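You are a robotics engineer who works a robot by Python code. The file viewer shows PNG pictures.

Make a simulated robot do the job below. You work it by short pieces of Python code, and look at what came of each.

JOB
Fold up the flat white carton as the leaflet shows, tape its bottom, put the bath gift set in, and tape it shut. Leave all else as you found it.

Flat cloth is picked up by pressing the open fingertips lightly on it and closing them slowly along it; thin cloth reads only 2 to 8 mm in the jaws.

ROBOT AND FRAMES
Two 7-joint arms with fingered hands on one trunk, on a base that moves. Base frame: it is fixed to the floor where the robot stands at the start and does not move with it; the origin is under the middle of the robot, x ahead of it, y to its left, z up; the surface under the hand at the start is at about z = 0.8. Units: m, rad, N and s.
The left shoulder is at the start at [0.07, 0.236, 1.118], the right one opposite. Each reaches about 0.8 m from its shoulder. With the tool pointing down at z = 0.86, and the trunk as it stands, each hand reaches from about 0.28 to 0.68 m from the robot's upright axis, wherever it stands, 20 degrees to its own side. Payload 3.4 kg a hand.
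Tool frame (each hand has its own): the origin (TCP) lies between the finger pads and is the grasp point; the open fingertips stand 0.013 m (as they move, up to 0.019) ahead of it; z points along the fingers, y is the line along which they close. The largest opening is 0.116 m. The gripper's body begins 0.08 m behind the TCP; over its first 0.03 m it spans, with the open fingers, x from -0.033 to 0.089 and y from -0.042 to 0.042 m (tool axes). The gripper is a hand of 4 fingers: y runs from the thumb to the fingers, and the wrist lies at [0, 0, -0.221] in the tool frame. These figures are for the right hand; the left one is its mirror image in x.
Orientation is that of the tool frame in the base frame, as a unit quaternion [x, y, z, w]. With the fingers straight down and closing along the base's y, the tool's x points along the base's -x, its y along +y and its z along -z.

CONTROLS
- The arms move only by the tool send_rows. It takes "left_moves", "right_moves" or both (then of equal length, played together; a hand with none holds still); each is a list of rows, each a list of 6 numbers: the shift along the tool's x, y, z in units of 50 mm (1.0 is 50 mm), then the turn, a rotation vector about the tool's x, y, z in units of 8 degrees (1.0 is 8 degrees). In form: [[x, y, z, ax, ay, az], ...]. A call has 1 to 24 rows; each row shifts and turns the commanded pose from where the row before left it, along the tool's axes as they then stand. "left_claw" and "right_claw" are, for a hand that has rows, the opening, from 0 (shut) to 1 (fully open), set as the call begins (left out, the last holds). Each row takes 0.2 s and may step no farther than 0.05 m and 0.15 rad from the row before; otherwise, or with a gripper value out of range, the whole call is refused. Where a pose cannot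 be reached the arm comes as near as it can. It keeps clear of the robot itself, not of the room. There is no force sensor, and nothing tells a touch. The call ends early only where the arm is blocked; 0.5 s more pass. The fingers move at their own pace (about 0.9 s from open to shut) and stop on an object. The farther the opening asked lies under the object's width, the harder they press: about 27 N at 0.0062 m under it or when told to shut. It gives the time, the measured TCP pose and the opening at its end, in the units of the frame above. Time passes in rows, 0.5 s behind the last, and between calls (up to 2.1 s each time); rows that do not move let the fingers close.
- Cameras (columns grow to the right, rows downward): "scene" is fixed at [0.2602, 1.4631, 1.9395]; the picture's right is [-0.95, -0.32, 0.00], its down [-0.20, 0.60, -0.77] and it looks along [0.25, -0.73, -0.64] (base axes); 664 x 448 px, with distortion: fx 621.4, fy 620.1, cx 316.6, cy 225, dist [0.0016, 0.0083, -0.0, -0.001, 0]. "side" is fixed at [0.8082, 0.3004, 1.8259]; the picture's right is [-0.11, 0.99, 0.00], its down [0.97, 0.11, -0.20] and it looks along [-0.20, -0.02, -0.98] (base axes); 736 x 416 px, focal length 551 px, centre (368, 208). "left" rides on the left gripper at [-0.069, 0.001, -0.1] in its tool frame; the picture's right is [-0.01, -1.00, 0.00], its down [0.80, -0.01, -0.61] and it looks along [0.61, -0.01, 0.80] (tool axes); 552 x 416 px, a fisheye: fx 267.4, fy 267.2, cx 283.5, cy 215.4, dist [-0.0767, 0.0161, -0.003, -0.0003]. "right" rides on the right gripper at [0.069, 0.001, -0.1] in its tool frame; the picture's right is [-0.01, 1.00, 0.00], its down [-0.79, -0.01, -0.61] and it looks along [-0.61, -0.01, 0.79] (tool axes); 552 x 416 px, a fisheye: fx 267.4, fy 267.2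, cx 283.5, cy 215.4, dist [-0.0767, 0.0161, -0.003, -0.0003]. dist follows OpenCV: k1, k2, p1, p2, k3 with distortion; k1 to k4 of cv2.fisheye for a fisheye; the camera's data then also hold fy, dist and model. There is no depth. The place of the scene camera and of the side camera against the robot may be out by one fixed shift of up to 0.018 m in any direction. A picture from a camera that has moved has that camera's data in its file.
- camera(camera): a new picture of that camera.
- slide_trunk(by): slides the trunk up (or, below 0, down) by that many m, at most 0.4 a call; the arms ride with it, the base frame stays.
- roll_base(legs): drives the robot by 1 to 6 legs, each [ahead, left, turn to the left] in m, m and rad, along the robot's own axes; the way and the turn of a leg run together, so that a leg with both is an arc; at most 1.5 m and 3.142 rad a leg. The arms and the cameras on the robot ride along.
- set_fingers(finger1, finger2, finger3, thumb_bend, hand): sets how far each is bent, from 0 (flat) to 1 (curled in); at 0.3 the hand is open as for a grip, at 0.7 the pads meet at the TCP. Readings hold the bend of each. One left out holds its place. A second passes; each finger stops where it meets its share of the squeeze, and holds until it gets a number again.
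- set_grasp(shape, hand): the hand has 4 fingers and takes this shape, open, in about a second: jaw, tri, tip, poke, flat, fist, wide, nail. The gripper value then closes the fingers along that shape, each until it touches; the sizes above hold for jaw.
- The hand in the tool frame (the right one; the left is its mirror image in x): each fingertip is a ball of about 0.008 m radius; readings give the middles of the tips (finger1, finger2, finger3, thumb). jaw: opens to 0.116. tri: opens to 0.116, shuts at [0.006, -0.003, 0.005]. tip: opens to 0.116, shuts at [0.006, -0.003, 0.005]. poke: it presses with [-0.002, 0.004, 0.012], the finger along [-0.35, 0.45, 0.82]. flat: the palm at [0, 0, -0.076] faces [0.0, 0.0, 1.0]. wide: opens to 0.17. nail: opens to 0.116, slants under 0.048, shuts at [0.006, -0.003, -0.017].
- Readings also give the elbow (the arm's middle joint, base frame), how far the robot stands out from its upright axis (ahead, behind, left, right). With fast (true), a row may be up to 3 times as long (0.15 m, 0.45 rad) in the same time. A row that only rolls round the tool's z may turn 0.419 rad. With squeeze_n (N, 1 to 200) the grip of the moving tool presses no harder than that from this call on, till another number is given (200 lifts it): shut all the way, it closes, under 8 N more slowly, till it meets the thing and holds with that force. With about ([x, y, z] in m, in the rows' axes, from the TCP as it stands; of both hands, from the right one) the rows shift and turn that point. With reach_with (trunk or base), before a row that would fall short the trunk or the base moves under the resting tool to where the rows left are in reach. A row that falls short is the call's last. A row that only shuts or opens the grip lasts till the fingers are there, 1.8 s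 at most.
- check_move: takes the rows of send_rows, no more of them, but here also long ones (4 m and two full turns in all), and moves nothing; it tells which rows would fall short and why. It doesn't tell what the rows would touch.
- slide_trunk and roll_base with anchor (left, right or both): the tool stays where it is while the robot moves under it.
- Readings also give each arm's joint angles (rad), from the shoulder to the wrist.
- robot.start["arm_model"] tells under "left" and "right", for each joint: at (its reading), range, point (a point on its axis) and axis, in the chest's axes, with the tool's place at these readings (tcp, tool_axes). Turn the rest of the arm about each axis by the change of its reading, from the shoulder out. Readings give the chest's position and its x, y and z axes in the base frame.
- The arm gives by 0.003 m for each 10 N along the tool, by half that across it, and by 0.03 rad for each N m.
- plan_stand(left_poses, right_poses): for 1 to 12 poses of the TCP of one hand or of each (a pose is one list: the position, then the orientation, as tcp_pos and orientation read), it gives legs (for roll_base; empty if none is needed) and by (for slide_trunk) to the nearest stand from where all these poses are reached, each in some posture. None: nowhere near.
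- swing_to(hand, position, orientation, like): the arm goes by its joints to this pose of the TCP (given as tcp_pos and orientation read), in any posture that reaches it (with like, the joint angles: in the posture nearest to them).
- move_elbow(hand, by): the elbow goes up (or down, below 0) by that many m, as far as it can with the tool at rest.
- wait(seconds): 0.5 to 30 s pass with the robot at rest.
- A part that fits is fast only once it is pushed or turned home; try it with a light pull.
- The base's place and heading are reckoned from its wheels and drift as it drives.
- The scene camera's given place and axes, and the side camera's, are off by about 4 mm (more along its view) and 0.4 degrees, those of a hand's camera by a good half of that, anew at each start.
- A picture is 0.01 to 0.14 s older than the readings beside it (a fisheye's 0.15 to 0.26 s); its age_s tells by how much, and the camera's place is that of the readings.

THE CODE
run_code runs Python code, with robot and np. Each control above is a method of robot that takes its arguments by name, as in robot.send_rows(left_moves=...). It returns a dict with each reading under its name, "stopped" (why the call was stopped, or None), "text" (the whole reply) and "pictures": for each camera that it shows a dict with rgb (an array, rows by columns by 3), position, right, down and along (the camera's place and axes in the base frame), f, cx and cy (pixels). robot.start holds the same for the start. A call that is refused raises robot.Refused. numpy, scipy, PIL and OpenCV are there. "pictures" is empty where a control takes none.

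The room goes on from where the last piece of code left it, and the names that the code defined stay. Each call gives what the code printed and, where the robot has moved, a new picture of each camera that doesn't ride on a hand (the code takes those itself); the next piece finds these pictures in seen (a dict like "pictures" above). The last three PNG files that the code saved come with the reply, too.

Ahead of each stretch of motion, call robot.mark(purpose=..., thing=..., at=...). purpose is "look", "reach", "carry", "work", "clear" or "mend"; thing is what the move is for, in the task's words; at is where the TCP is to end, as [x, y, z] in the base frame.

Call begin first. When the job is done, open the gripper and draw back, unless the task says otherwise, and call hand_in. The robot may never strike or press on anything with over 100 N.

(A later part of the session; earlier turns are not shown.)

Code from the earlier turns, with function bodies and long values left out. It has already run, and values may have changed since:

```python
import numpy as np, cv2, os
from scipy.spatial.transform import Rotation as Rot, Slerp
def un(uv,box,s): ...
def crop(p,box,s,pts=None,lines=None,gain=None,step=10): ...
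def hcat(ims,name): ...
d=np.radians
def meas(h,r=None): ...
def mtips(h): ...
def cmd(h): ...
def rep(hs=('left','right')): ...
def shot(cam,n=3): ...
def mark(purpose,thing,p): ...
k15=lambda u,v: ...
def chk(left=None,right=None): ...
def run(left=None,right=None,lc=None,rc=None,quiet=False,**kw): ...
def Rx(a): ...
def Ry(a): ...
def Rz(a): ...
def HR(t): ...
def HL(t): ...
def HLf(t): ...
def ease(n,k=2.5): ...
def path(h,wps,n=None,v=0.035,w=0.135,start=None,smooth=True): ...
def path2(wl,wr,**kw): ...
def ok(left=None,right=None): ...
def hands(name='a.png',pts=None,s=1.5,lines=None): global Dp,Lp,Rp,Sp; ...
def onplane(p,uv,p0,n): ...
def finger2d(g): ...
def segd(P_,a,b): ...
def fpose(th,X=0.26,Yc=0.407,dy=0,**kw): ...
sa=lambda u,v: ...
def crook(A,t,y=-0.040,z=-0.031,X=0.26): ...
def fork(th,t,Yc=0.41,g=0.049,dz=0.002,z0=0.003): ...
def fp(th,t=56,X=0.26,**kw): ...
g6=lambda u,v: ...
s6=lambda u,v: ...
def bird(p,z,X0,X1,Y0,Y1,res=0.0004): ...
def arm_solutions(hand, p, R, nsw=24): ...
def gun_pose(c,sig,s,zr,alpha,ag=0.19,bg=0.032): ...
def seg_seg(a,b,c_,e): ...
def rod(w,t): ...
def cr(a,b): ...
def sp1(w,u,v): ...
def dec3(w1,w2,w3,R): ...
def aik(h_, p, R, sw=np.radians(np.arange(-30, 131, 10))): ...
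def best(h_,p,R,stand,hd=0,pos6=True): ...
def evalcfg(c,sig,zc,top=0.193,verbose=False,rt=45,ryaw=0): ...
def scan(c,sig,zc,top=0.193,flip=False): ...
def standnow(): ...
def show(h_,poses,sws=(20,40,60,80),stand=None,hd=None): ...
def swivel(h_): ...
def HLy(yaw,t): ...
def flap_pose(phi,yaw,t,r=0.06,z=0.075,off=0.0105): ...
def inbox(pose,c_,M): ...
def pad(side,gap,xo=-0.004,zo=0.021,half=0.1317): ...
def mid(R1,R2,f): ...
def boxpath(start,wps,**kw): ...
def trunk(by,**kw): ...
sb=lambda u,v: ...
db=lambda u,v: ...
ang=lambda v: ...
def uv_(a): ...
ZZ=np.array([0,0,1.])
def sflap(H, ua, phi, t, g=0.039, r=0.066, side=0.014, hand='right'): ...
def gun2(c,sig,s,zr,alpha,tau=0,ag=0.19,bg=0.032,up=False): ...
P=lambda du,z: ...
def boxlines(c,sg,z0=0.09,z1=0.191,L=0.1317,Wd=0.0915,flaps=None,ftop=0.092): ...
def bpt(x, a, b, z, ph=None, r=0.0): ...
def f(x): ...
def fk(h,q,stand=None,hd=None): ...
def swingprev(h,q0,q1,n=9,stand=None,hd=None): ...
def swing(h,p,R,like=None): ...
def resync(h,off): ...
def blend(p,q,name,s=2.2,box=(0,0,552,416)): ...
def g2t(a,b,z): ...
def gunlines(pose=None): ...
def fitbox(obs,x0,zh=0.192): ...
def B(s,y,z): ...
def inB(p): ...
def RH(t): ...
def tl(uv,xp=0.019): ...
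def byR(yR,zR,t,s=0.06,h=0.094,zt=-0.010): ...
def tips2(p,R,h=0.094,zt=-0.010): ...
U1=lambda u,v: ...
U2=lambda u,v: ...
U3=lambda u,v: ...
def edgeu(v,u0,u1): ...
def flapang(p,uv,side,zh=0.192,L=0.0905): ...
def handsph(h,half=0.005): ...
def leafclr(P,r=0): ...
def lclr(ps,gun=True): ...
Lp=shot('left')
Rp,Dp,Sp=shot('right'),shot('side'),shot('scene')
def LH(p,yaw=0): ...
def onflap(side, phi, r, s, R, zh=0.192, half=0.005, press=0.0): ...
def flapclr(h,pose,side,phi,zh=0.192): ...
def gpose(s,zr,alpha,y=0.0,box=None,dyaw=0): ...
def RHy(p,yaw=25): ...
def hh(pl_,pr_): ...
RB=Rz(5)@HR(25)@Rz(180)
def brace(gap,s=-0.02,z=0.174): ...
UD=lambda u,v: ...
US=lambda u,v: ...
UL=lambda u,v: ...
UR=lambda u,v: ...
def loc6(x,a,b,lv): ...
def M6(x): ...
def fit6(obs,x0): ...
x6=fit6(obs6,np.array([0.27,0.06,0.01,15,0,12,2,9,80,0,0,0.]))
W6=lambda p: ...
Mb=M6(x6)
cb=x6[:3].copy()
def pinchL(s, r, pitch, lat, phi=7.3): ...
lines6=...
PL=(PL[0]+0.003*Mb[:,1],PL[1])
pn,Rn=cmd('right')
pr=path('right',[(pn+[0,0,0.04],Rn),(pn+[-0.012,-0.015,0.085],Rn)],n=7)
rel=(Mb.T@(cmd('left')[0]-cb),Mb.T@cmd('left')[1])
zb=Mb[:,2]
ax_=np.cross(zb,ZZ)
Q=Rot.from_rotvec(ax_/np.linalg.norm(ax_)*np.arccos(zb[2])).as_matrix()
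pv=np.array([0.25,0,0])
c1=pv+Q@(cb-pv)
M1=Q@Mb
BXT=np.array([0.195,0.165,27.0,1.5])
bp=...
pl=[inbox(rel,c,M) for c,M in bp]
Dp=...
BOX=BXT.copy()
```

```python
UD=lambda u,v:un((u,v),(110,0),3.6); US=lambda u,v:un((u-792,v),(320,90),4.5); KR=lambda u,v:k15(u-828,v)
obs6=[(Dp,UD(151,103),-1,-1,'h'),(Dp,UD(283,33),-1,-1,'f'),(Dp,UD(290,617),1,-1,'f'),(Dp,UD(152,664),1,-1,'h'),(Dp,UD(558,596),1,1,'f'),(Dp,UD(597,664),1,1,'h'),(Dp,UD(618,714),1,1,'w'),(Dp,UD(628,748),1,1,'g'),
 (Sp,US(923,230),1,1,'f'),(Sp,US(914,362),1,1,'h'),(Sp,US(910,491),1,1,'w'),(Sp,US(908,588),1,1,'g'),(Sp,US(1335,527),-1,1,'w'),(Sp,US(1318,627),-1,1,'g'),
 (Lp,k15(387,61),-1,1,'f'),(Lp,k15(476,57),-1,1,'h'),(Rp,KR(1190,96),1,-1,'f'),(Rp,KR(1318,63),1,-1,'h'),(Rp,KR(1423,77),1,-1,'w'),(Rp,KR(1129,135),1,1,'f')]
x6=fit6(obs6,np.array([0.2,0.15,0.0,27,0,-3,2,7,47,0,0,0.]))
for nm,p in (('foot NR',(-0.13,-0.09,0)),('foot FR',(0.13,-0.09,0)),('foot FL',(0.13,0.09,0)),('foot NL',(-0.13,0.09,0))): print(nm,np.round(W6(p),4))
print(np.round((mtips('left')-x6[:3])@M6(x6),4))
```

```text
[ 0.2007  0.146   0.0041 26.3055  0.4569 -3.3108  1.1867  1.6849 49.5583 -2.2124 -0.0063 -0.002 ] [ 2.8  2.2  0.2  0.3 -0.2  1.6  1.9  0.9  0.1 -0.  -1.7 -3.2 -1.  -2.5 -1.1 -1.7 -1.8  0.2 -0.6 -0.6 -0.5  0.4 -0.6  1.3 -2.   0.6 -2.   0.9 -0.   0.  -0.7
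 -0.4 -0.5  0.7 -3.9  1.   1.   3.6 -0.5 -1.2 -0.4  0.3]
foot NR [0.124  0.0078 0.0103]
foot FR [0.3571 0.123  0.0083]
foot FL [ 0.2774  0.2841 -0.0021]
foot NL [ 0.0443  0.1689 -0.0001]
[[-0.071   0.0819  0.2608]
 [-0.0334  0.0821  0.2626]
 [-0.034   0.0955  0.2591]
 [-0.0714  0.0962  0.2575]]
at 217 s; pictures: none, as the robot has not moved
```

```python
BOX=np.array([0.195,0.162,26.5,1.5]); cB=np.r_[BOX[:2],0]; MB=Rz(BOX[2])
resync('left',[0.001,0.0016,0.0008]); resync('right',[-0.0012,-0.0015,0.0007])
L0_=inbox(pinchL(-0.0525,0.068,87,-8,2),cB,MB); print(L0_[0],cmd('left')[0])
pf=[inbox(pinchL(-0.0525,0.068,87,la,ph),cB,MB) for ph,la in ((12,-3),(24,3),(36,9),(48,14))]
br=brace(0.0,s=-0.0525,z=0.174); br1=brace(0.03,s=-0.0525,z=0.18)
pr=path('right',[(br1[0]+[0.01,-0.01,0.05],RB),br1,br],v=0.022)
pl=[cmd('left')]*(len(pr)-6)+path('left',[L0_],n=6)
plf=path('left',pf,start=L0_,v=0.007,w=0.05)
print(len(pr),len(plf),[float(flapclr('right',w_,-1,50)) for w_ in pr]); print(np.round(inB([w_[0] for w_ in pr]),3))
show('right',[br1,br],(40,60,80)); show('left',[L0_,pf[-1]],(80,100,120))
print(ok(pl,pr),ok(pl+plf,None), hh(pf[-1],br))
```

```text
[0.1083 0.2178 0.2639] [0.1076 0.2185 0.262 ]
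11 11 [0.1382, 0.1294, 0.1154, 0.103, 0.0931, 0.0867, 0.0711, 0.0554, 0.0408, 0.0286, 0.0248]
[[ 0.008 -0.178  0.298]
 [-0.    -0.174  0.289]
 [-0.012 -0.168  0.273]
 [-0.021 -0.162  0.256]
 [-0.029 -0.158  0.238]
 [-0.034 -0.155  0.22 ]
 [-0.036 -0.15   0.197]
 [-0.037 -0.144  0.179]
 [-0.038 -0.131  0.172]
 [-0.037 -0.117  0.17 ]
 [-0.037 -0.112  0.17 ]]
[0.225 0.018 0.176] 40:(1.0|1.8 -1.7 1.5) 40:(1.0|-1.4 1.7 -1.6) 60:(1.0|2.1 -1.6 1.5) 60:(1.0|-1.1 1.6 -1.7) 80:(1.0|2.4 -1.5 1.4) 80:(1.0|-0.7 1.5 -1.8)
[0.212 0.045 0.17 ] 40:(1.2|1.8 -1.7 1.6) 40:(1.2|-1.4 1.7 -1.6) 60:(1.2|2.1 -1.5 1.5) 60:(1.2|-1.1 1.5 -1.6) 80:(1.2|2.4 -1.4 1.4) 80:(1.2|-0.8 1.4 -1.7)
[0.108 0.218 0.264] 80:(1.9|1.4 -1.6 0.4) 80:(1.9|-1.7 1.6 -2.7) 100:(1.9|1.6 -1.4 0.5) 100:(1.9|-1.5 1.4 -2.7) 120:(1.9|1.9 -1.1 0.4) 120:(1.9|-1.3 1.1 -2.7)
[0.13  0.173 0.241] 80:(1.2|1.4 -1.9 0.2) 80:(1.2|-1.7 1.9 -2.9) 100:(1.2|1.7 -1.7 0.2) 100:(1.2|-1.4 1.7 -2.9) 120:(1.2|2.0 -1.5 0.2) 120:(1.2|-1.1 1.5 -3.0)
True True 0.0912
at 217 s; pictures: scene, side
```

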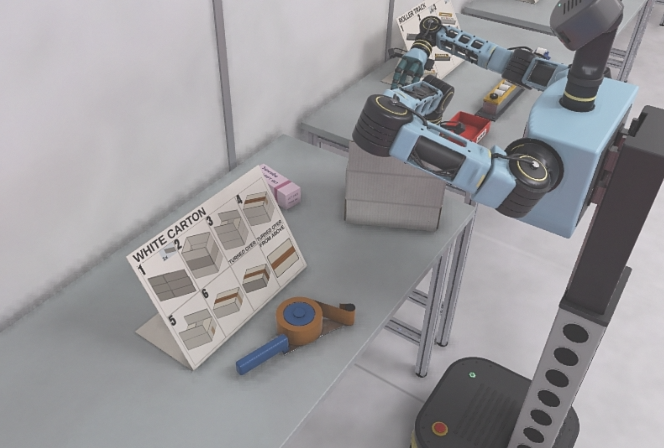

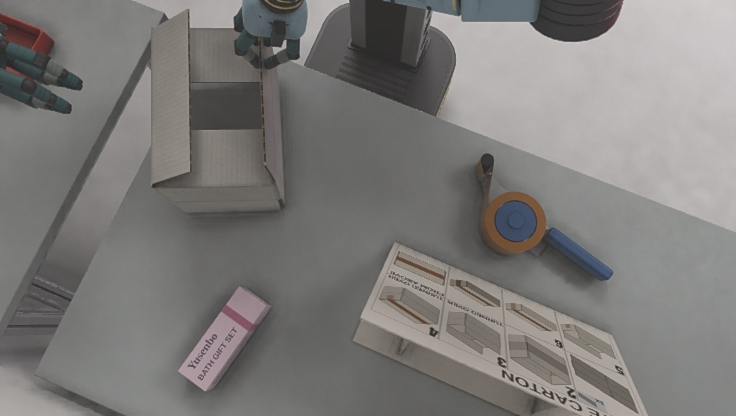

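```python
L0_=inbox(pinchL(-0.0525,0.0655,87,-8,2),cB,MB)
pf=[inbox(pinchL(-0.0525,0.0655,87,la,ph),cB,MB) for ph,la in ((12,-3),(24,3),(36,9),(48,14))]
pl=[cmd('left')]*(len(pr)-6)+path('left',[L0_],n=6)
mark('reach','carton: right wall',br[0])
r=run(pl,pr,rc=0.0); print(np.round(inB(mtips('right')),4))
hands('a.png',lines=boxlines(BOX,BOX[2],flaps=(2,50)))
crop(Dp,(110,0,330,240),3.2,step=20,lines=boxlines(BOX,BOX[2],flaps=(2,50))).save('b.png')
```

```text
left tcp [0.1076 0.2191 0.2624] err mm [-0.6  1.2  1. ] rot deg [0.3 0.5 0.1] gap 0.0019 q [ 1.93  0.28 -1.82  1.89  1.76 -1.24  0.46] elbow [0.04 0.54 0.55]
right tcp [0.2113 0.0461 0.1716] err mm [-0.5  1.   1.3] rot deg [0.6 0.1 0.2] gap 0.0 q [ 0.68  0.85 -0.76  1.21 -0.94  1.45 -1.66] elbow [-0.07 -0.18  0.32]
t 219.8 stopped None base [-0.286  0.25 ] chest z 0.457
[[-0.0185 -0.117   0.1622]
 [-0.0547 -0.1038  0.1607]
 [-0.0523 -0.0976  0.1762]
 [-0.0166 -0.1103  0.1775]]
at 220 s; pictures: scene, side, a.png, b.png
```

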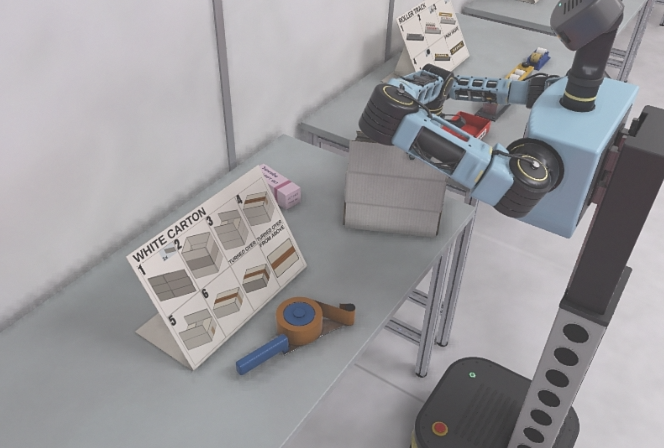

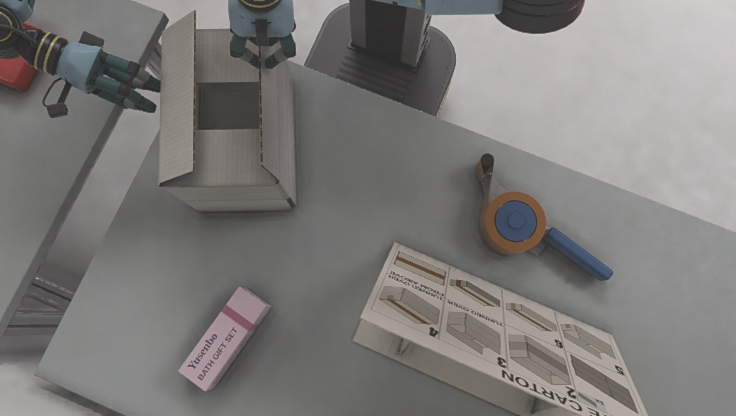

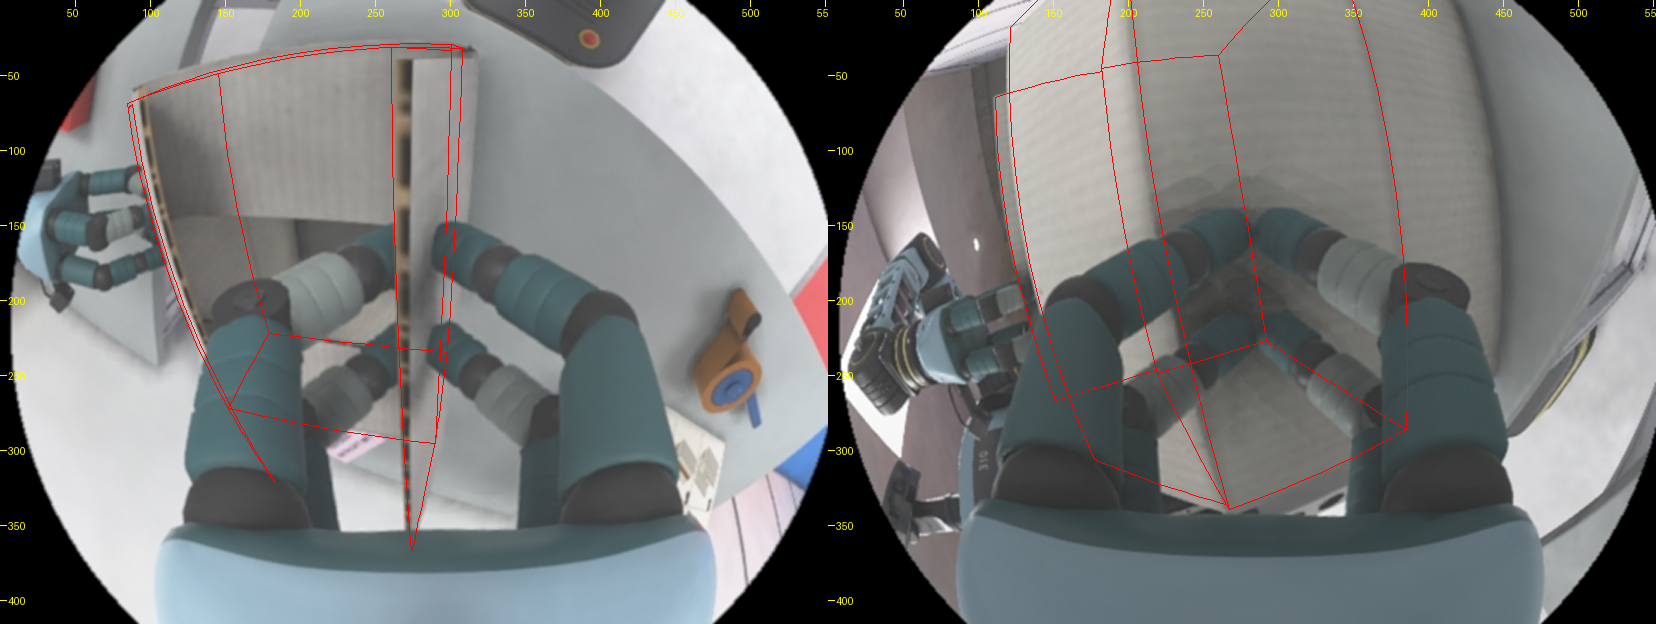

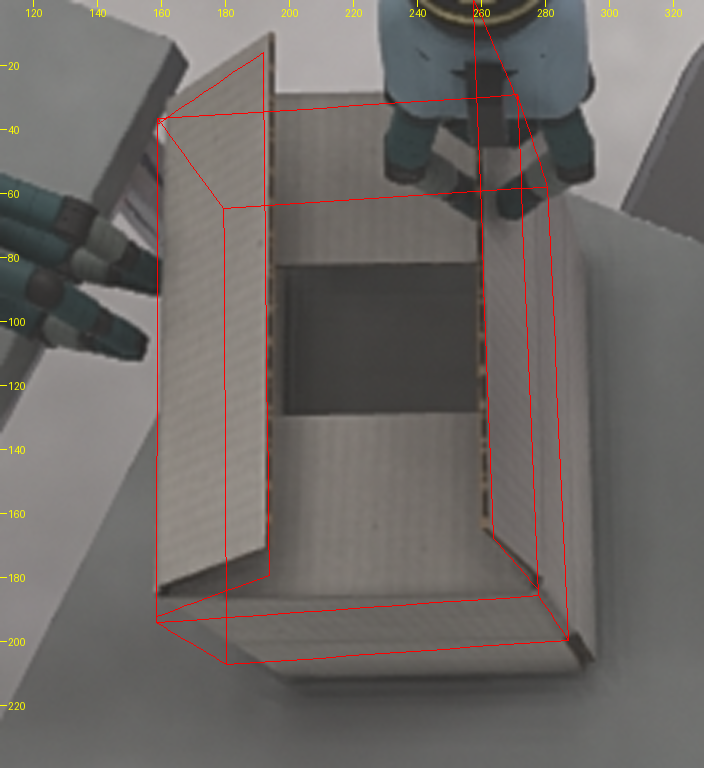

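```python
BOX[:2]+=0.002*uv_(BOX[2]+90)[:2]; cB=np.r_[BOX[:2],0]
pf=[inbox(pinchL(-0.0525,0.0655,87,la,ph),cB,MB) for ph,la in ((14,-3),(26,3),(38,9),(50,14))]
plf=path('left',pf,v=0.007,w=0.05); print(len(plf))
mark('work','carton: left long flap',pf[-1][0])
r=run(plf[:6],None); rep(('right',))
for h_ in ('left','right'): print(h_,np.round((meas(h_)[0]-cmd(h_)[0])@MB*1000,1))
hands('a.png',lines=boxlines(BOX,BOX[2],flaps=(26,50)))
crop(Dp,(110,0,330,240),3.2,step=20,lines=boxlines(BOX,BOX[2],flaps=(26,50))).save('b.png')
```

```text
11
left tcp [0.1185 0.1945 0.2549] err mm [-2.5  2.2  1.8] rot deg [0.9 0.9 0.1] gap 0.0026 q [ 1.9   0.01 -1.84  1.52  1.91 -1.44  0.32] elbow [0.05 0.46 0.54]
t 221.6 stopped None base [-0.285  0.25 ] chest z 0.456
right tcp [0.2126 0.0446 0.1736] err mm [ 0.7 -0.5  3.3] rot deg [0.6 0.1 0.2] gap 0.0 q [ 0.69  0.86 -0.76  1.2  -0.94  1.46 -1.66] elbow [-0.07 -0.18  0.32]
t 221.6 stopped None base [-0.285  0.25 ] chest z 0.456
left [-1.2  3.1  1.8]
right [ 0.5 -0.8  3.3]
at 222 s; pictures: scene, side, a.png, b.png
```

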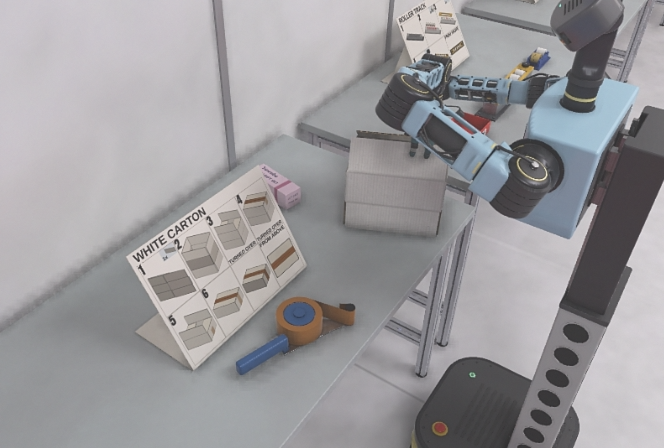

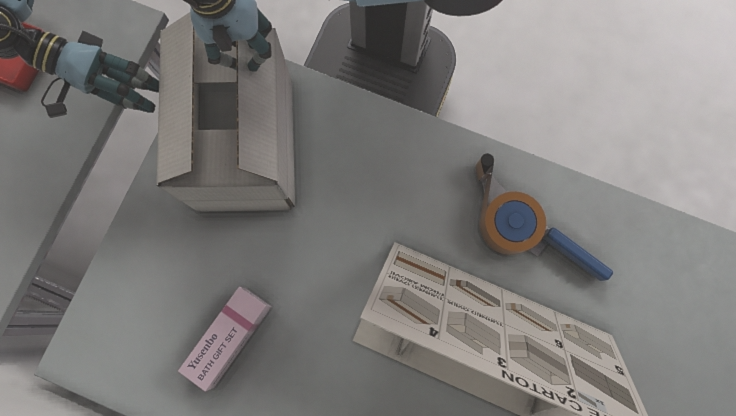

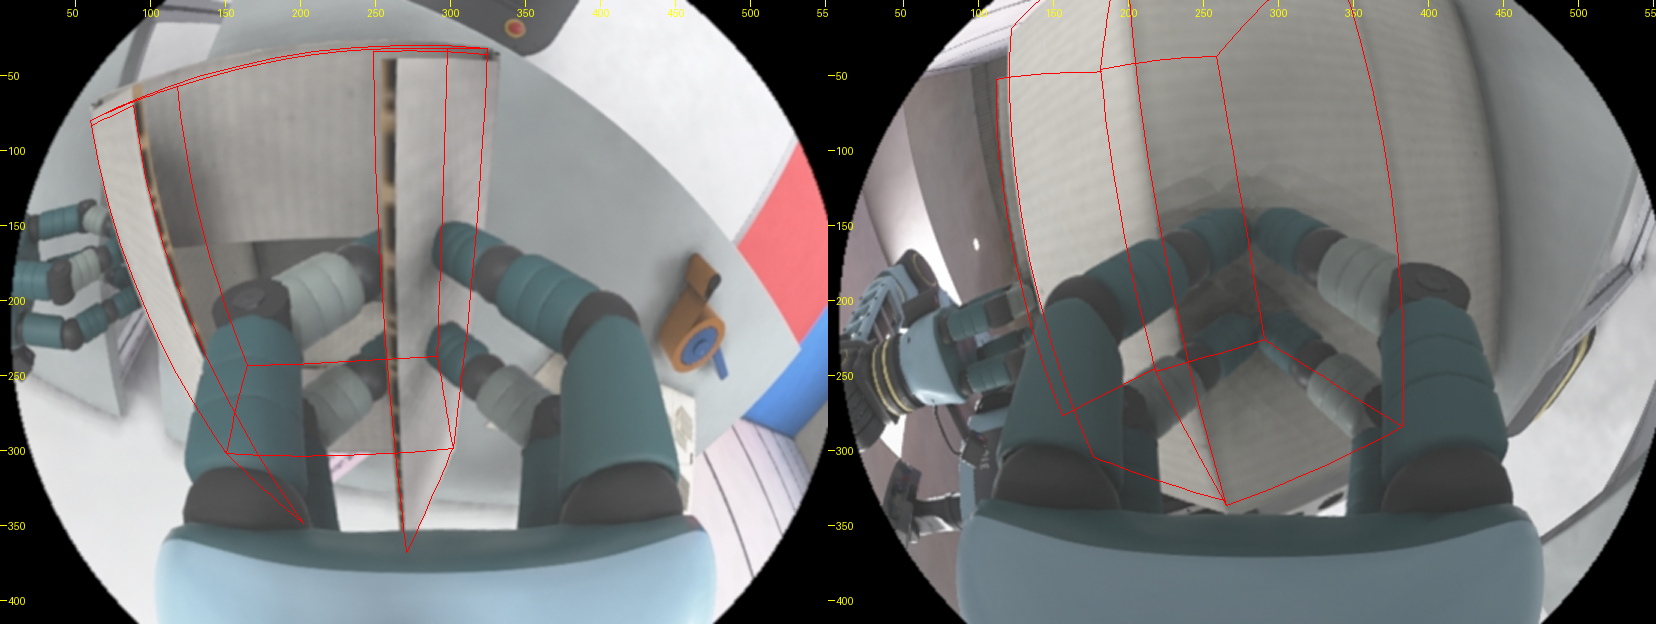

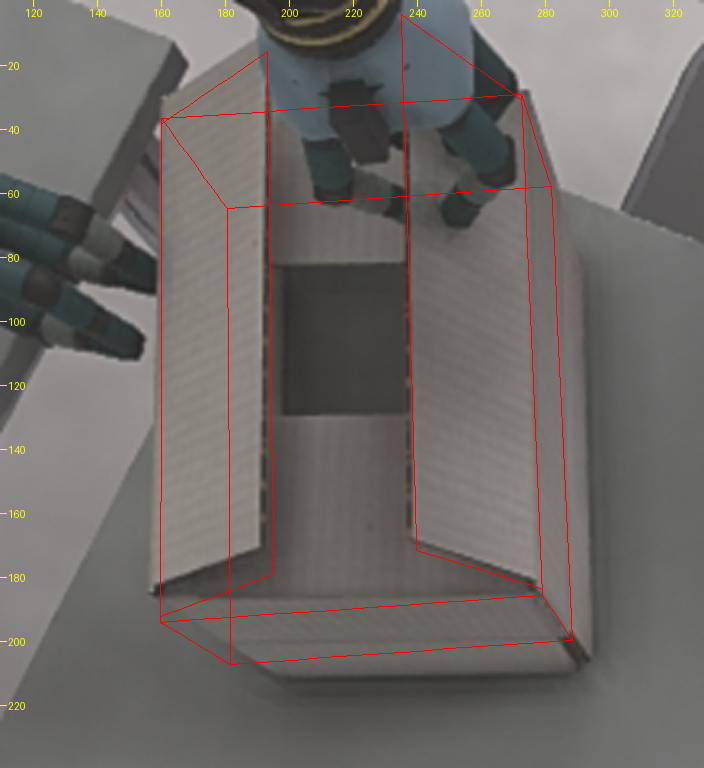

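```python
r=run(plf[6:],None); rep(('right',))
for h_ in ('left','right'): print(h_,np.round((meas(h_)[0]-cmd(h_)[0])@MB*1000,1))
hands('a.png',lines=boxlines(BOX,BOX[2],flaps=(50,50)))
crop(Dp,(110,0,330,240),3.2,step=20,lines=boxlines(BOX,BOX[2],flaps=(50,50))).save('b.png')
```

```text
left tcp [0.1251 0.1785 0.2423] err mm [-4.3  3.   4.3] rot deg [1.3 0.9 0. ] gap 0.0033 q [ 1.83 -0.21 -1.87  1.19  1.95 -1.62  0.2 ] elbow [0.04 0.41 0.51]
t 223.2 stopped None base [-0.286  0.25 ] chest z 0.456
right tcp [0.2117 0.0441 0.1715] err mm [-0.2 -1.   1.2] rot deg [ 0.4 -0.1  0.1] gap 0.0 q [ 0.69  0.86 -0.76  1.2  -0.94  1.46 -1.66] elbow [-0.07 -0.18  0.32]
t 223.2 stopped None base [-0.286  0.25 ] chest z 0.456
left [-2.5  4.6  4.3]
right [-0.6 -0.8  1.2]
at 223 s; pictures: scene, side, a.png, b.png
```

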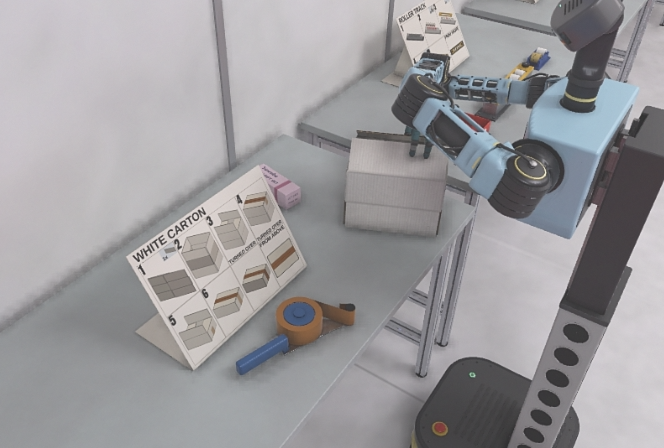

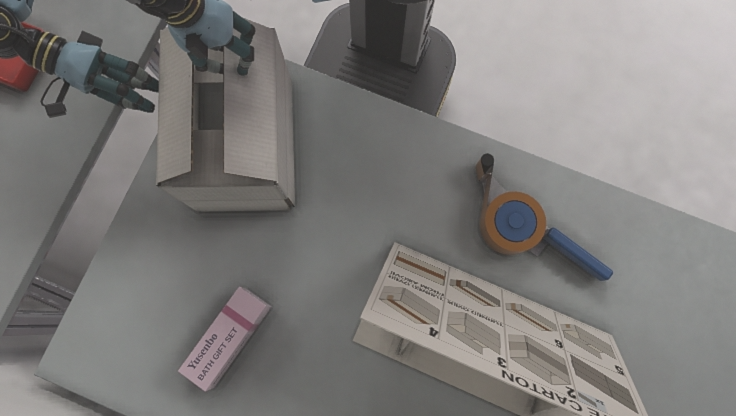

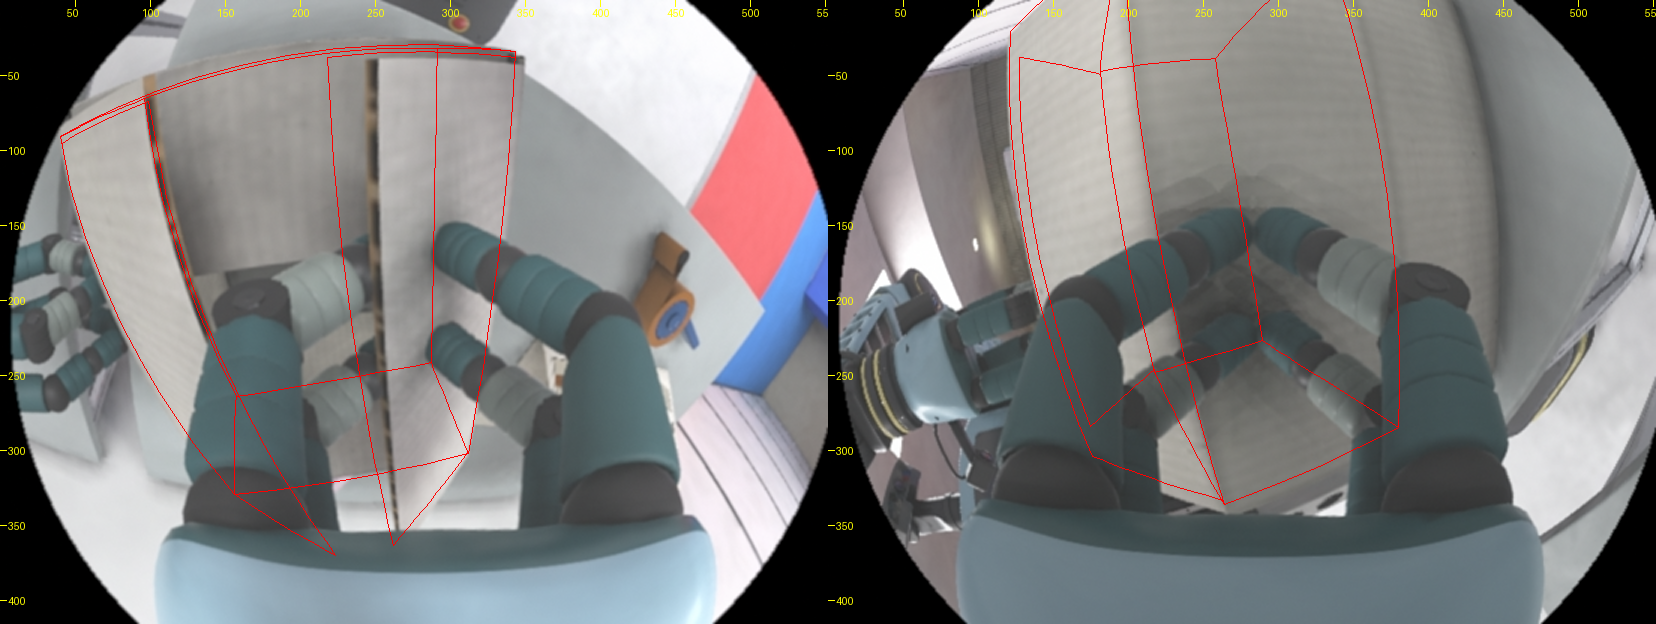

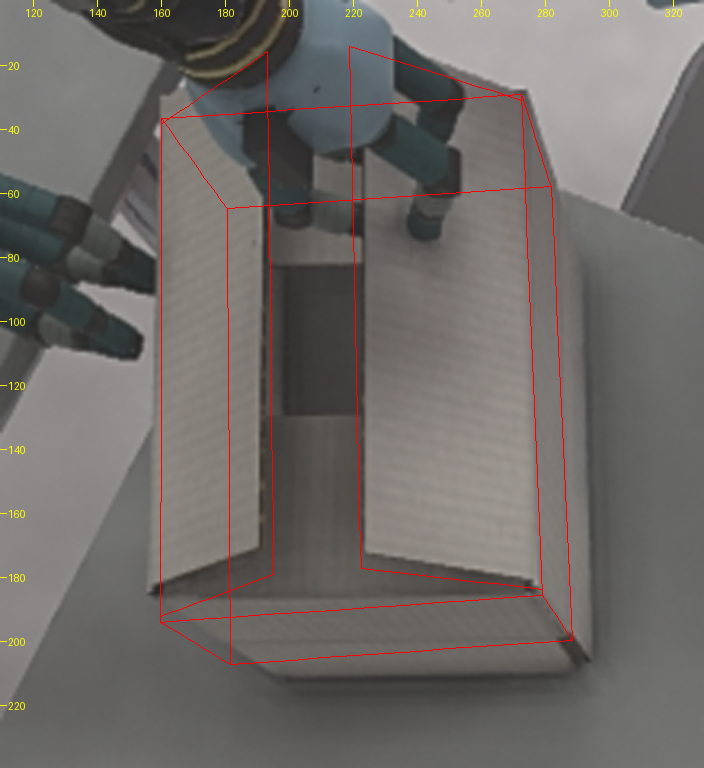

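```python
SL=-0.0525
pb=[inbox(pinchL(SL,0.0655,87,la,ph),cB,MB) for ph,la in ((36,7),(23,0))]
pl1=path('left',pb,v=0.009,w=0.07)
e23=-uv_(BOX[2]+90)*np.sin(d(23))+ZZ*np.cos(d(23)); n23=uv_(BOX[2]+90)*np.cos(d(23))+ZZ*np.sin(d(23))
fl=[onflap(1,ph,0.070-0.008*(ph-23)/67,SL,LH(44+(ph-23)*10/67,0)) for ph in (23,35,50,65,78,90)]
out=(pb[-1][0]+0.046*e23+0.004*n23,mid(pb[-1][1],fl[0][1],0.15))
pl2=[pb[-1]]*2+path('left',[out],start=pb[-1],n=4)
pre=(fl[0][0]+0.012*n23,fl[0][1])
pl3=path('left',[(out[0]+0.035*n23-0.008*e23,mid(pb[-1][1],fl[0][1],0.6)),pre],start=out,v=0.02,w=0.11)
print(len(pl1),len(pl3),[float(flapclr('left',w_,1,23)) for w_ in pl3+fl[:1]])
if ok(pl1+pl2+pl3):
    mark('work','carton: left long flap',pre[0])
    r=run(pl1,None); 
    r=run(pl2,None,lc=0.25,squeeze_n=200,quiet=True)
    r=run(pl3,None,lc=0.0); rep(('right',))
    hands('a.png',lines=boxlines(BOX,BOX[2],flaps=(23,50)))
```

```text
7 9 [0.053, 0.0576, 0.0592, 0.0625, 0.0652, 0.0602, 0.0489, 0.0409, 0.0384, 0.029]
left tcp [0.1145 0.1999 0.2562] err mm [-3.5  1.6 -0.1] rot deg [0.4 0.7 0.2] gap 0.0029 q [ 1.92  0.09 -1.83  1.65  1.87 -1.36  0.37] elbow [0.05 0.49 0.54]
t 225.2 stopped None base [-0.286  0.25 ] chest z 0.457
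left tcp [0.1066 0.2184 0.2689] err mm [-1.8  0.2  0.6] rot deg [0.1 0.3 0.3] gap 0.0 q [ 1.77  0.76 -1.88  2.34  1.04 -0.67  0.75] elbow [-0.    0.65  0.49]
t 231.3 stopped None base [-0.286  0.25 ] chest z 0.455
right tcp [0.2108 0.0466 0.1709] err mm [-1.   1.6  0.6] rot deg [0.5 0.  0.1] gap 0.0 q [ 0.68  0.86 -0.76  1.21 -0.94  1.45 -1.66] elbow [-0.07 -0.18  0.32]
t 231.3 stopped None base [-0.286  0.25 ] chest z 0.455
at 231 s; pictures: scene, side, a.png
```

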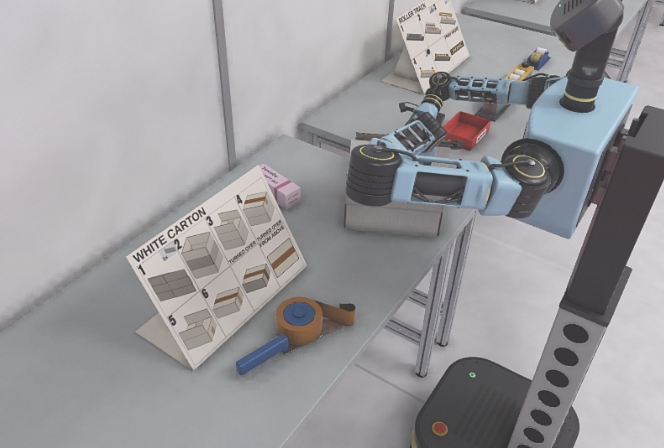

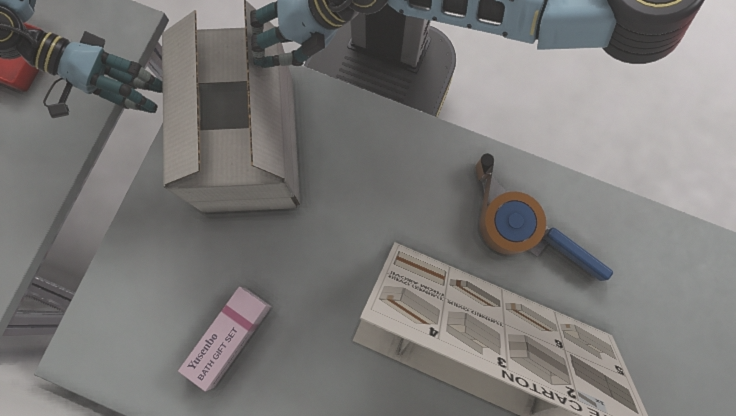

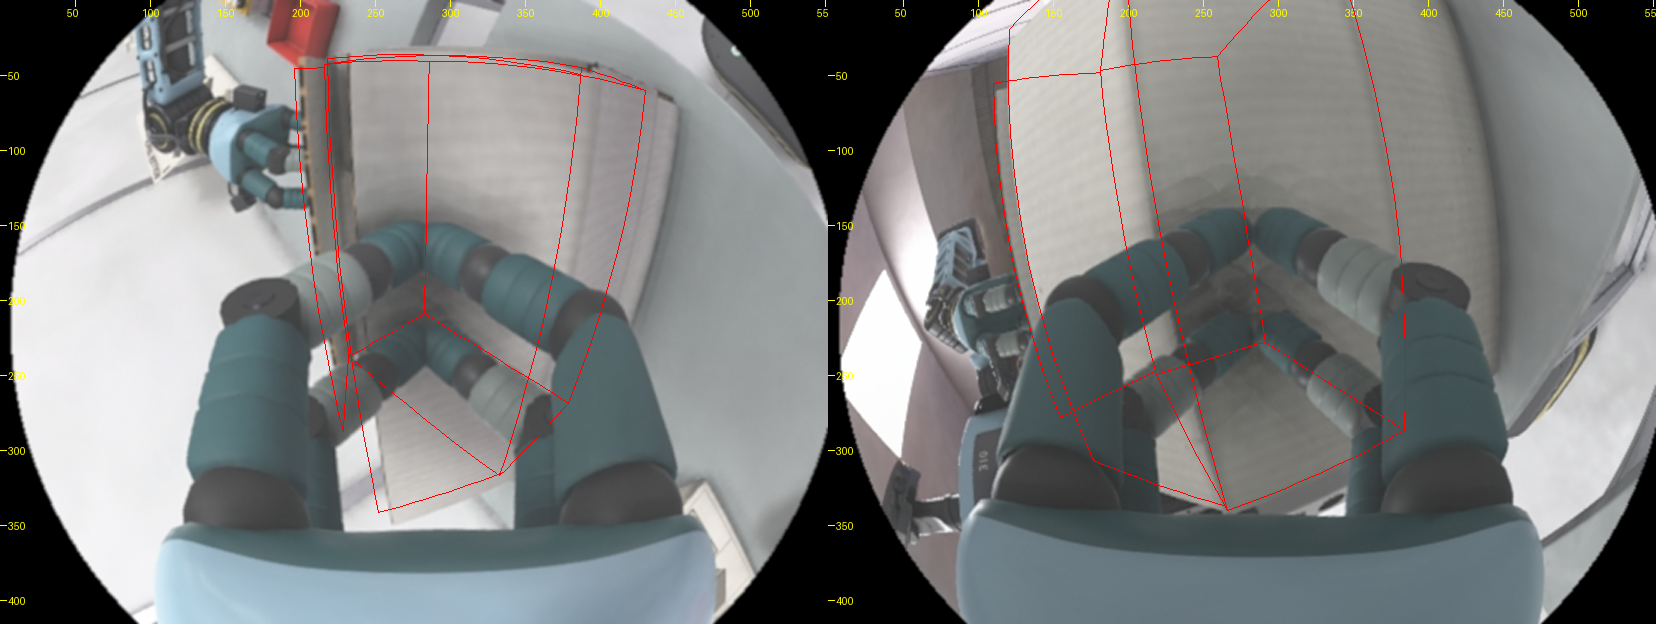

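```python
resync('left',[-0.0016,0.0002,0.0005])
BOX=np.array([0.1937,0.1648,27.3,1.5]); MB=Rz(BOX[2])
fl=[onflap(1,ph,0.070-0.008*(ph-23)/67,SL,LH(44+(ph-23)*10/67,0)) for ph in (21,35,50,65,78,90)]
pl=path('left',fl[:4],v=0.009); print(len(pl),ok(pl))
mark('work','carton: left long flap',fl[-1][0])
r=run(pl,None); rep(('right',))
for h_ in ('left','right'): print(h_,np.round((meas(h_)[0]-cmd(h_)[0])@MB*1000,1))
hands('a.png',lines=boxlines(BOX,BOX[2],flaps=(65,50)))
```

```text
10 True
left tcp [0.1296 0.1739 0.2322] err mm [ 0.1 -0.8 -0.1] rot deg [-0.   0.1  0.5] gap 0.0 q [ 1.72  0.5  -1.87  2.11  1.09 -0.73  0.76] elbow [0.04 0.59 0.48]
t 233.8 stopped None base [-0.286  0.25 ] chest z 0.455
right tcp [0.2114 0.0447 0.1724] err mm [-0.5 -0.3  2.1] rot deg [ 0.5 -0.1  0.2] gap 0.0 q [ 0.69  0.86 -0.76  1.21 -0.94  1.45 -1.66] elbow [-0.07 -0.18  0.32]
t 233.8 stopped None base [-0.286  0.25 ] chest z 0.455
left [-0.3 -0.7 -0.1]
right [-0.5 -0.1  2.1]
at 234 s; pictures: scene, side, a.png
```

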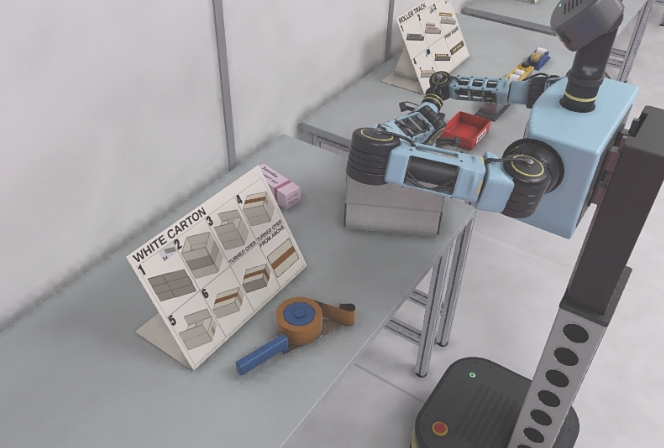

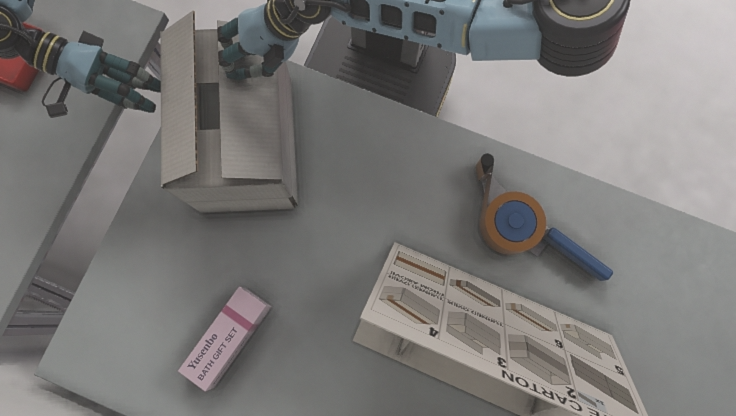

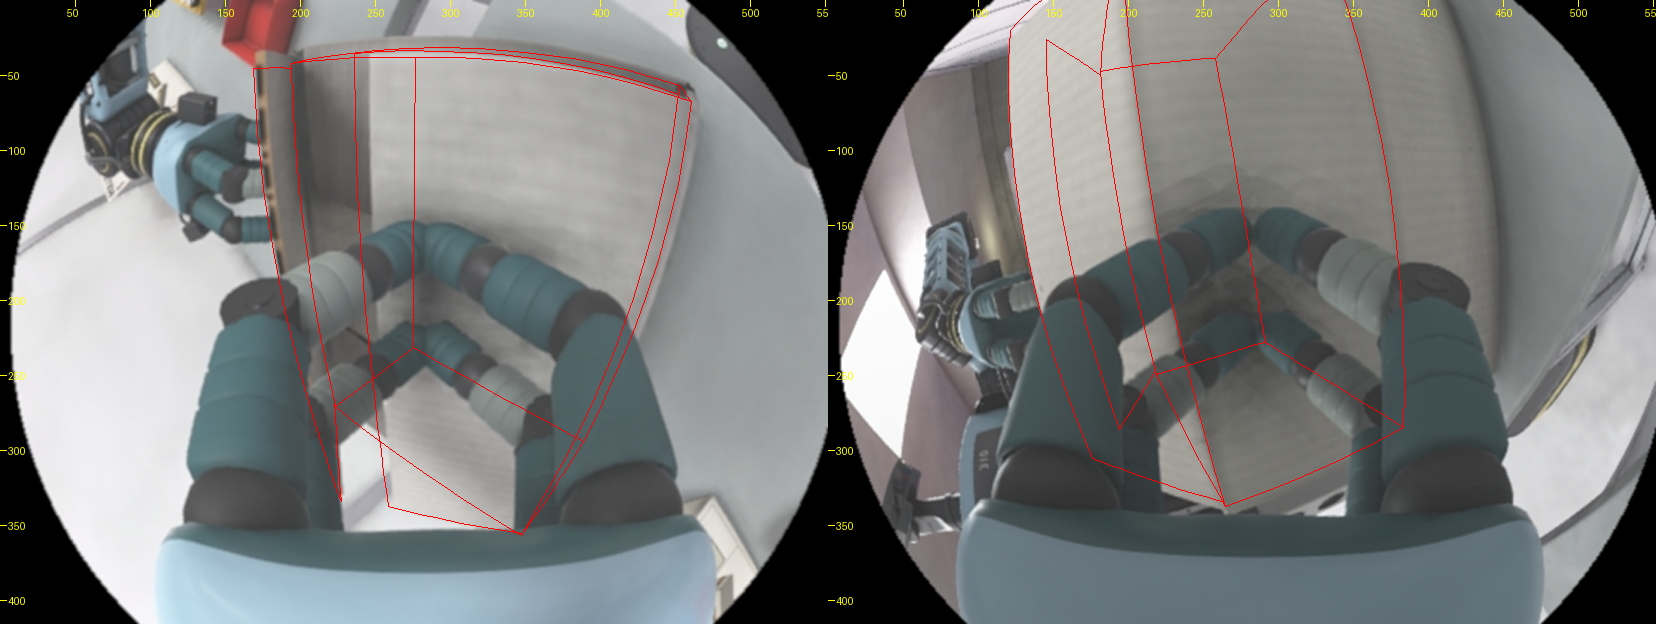

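```python
wp=fl[4:]+[(fl[-1][0]-[0,0,0.004],fl[-1][1])]
pl=path('left',wp,v=0.009)
r=run(pl,None); rep(('right',))
for h_ in ('left','right'): print(h_,np.round((meas(h_)[0]-cmd(h_)[0])@MB*1000,1))
print(np.round(inB(mtips('left')),4))
hands('a.png',lines=boxlines(BOX,BOX[2],flaps=(90,50)))
crop(Dp,(110,0,330,240),3.2,step=20,lines=boxlines(BOX,BOX[2],flaps=(90,50))).save('b.png')
```

```text
left tcp [0.1316 0.1672 0.2065] err mm [-1.5 -0.5  2.8] rot deg [ 0.2 -0.   0.3] gap 0.0 q [ 1.71  0.41 -1.91  2.02  1.13 -0.74  0.74] elbow [0.05 0.57 0.48]
t 235.3 stopped None base [-0.286  0.25 ] chest z 0.454
right tcp [0.2115 0.0458 0.1727] err mm [-0.4  0.8  2.4] rot deg [ 0.5 -0.1  0.1] gap 0.0 q [ 0.69  0.86 -0.76  1.22 -0.94  1.45 -1.66] elbow [-0.07 -0.18  0.32]
t 235.3 stopped None base [-0.286  0.25 ] chest z 0.454
left [-1.6  0.2  2.8]
right [0.  0.8 2.4]
[[-0.0727  0.0237  0.2071]
 [-0.0351  0.0229  0.2071]
 [-0.0354  0.0306  0.2015]
 [-0.0716  0.0301  0.2016]]
at 235 s; pictures: scene, side, a.png, b.png
```

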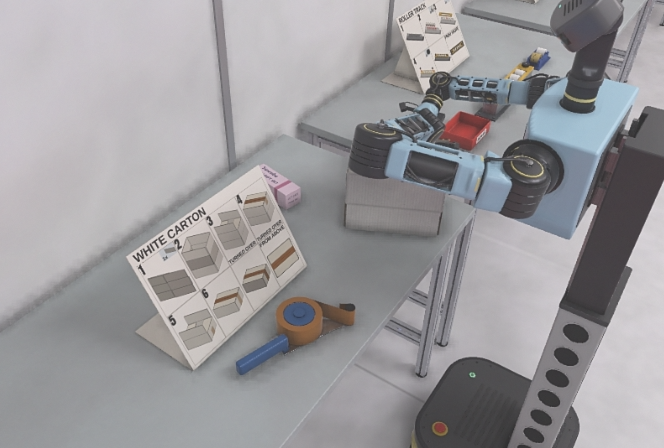

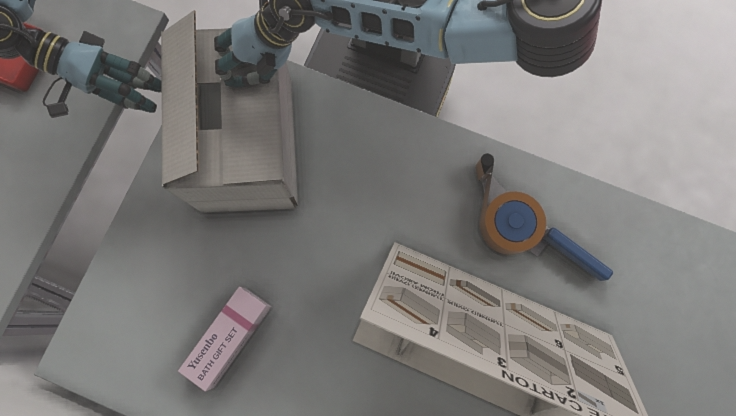

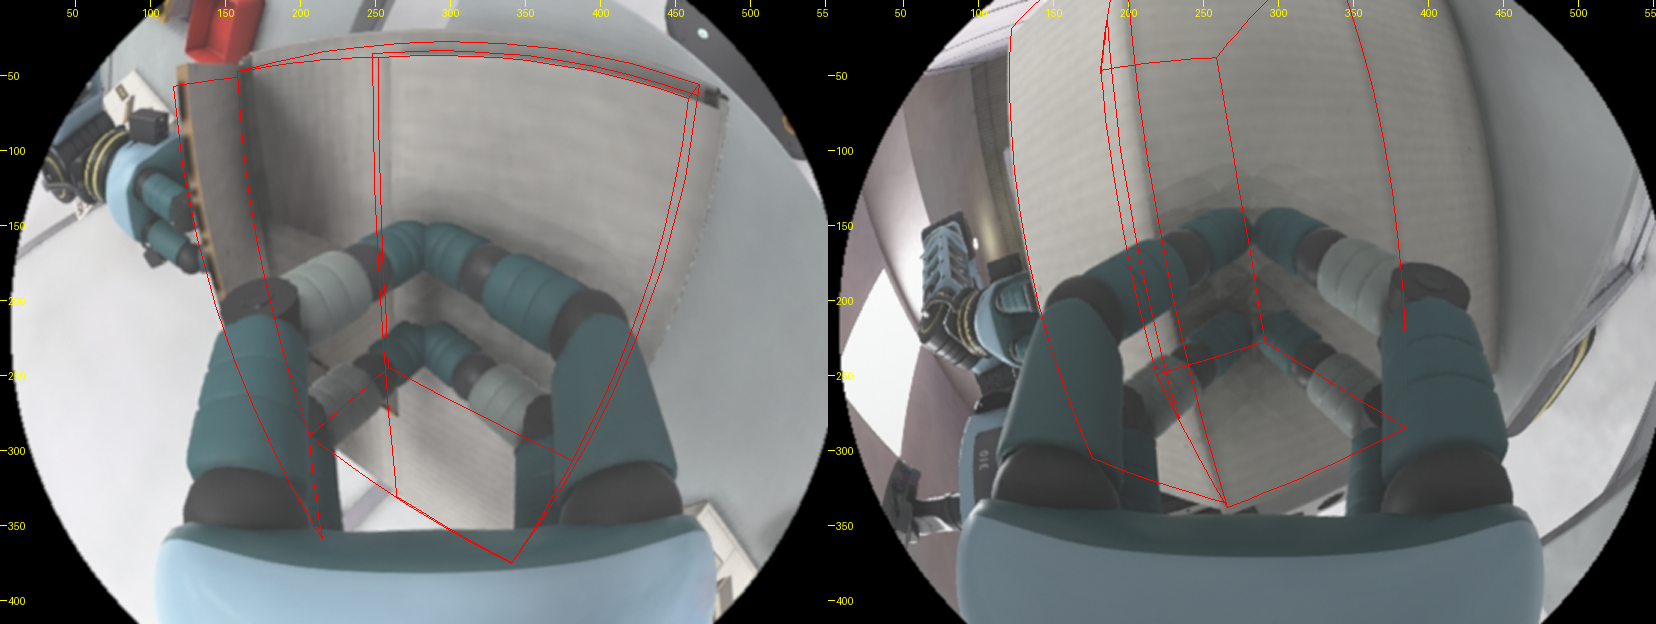

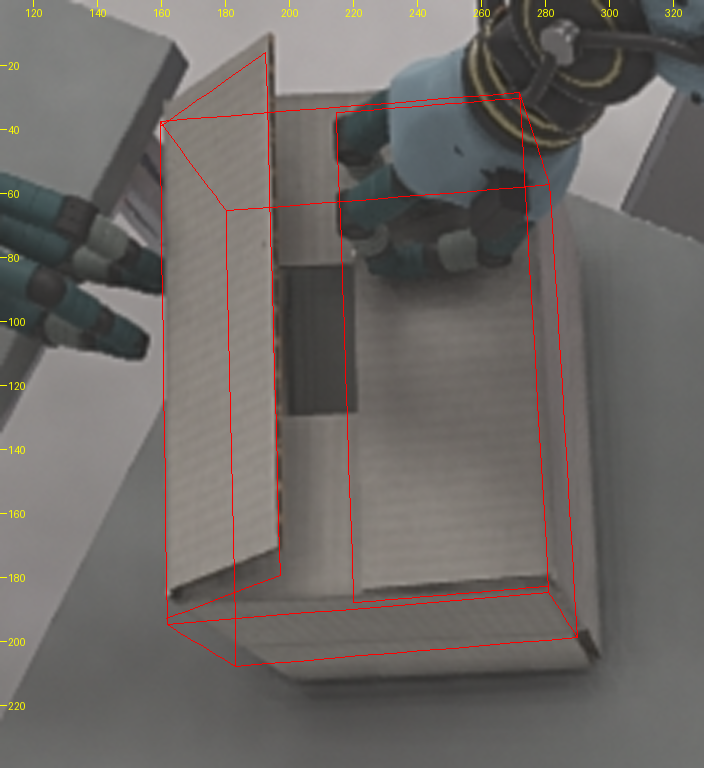

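```python
crop(Lp,(100,20,500,360),3.2,step=20,gain=True).save('a.png')
crop(Dp,(140,0,310,220),4.5,step=20,gain=True).save('b.png')
```

```text
at 235 s; pictures: a.png, b.png
```

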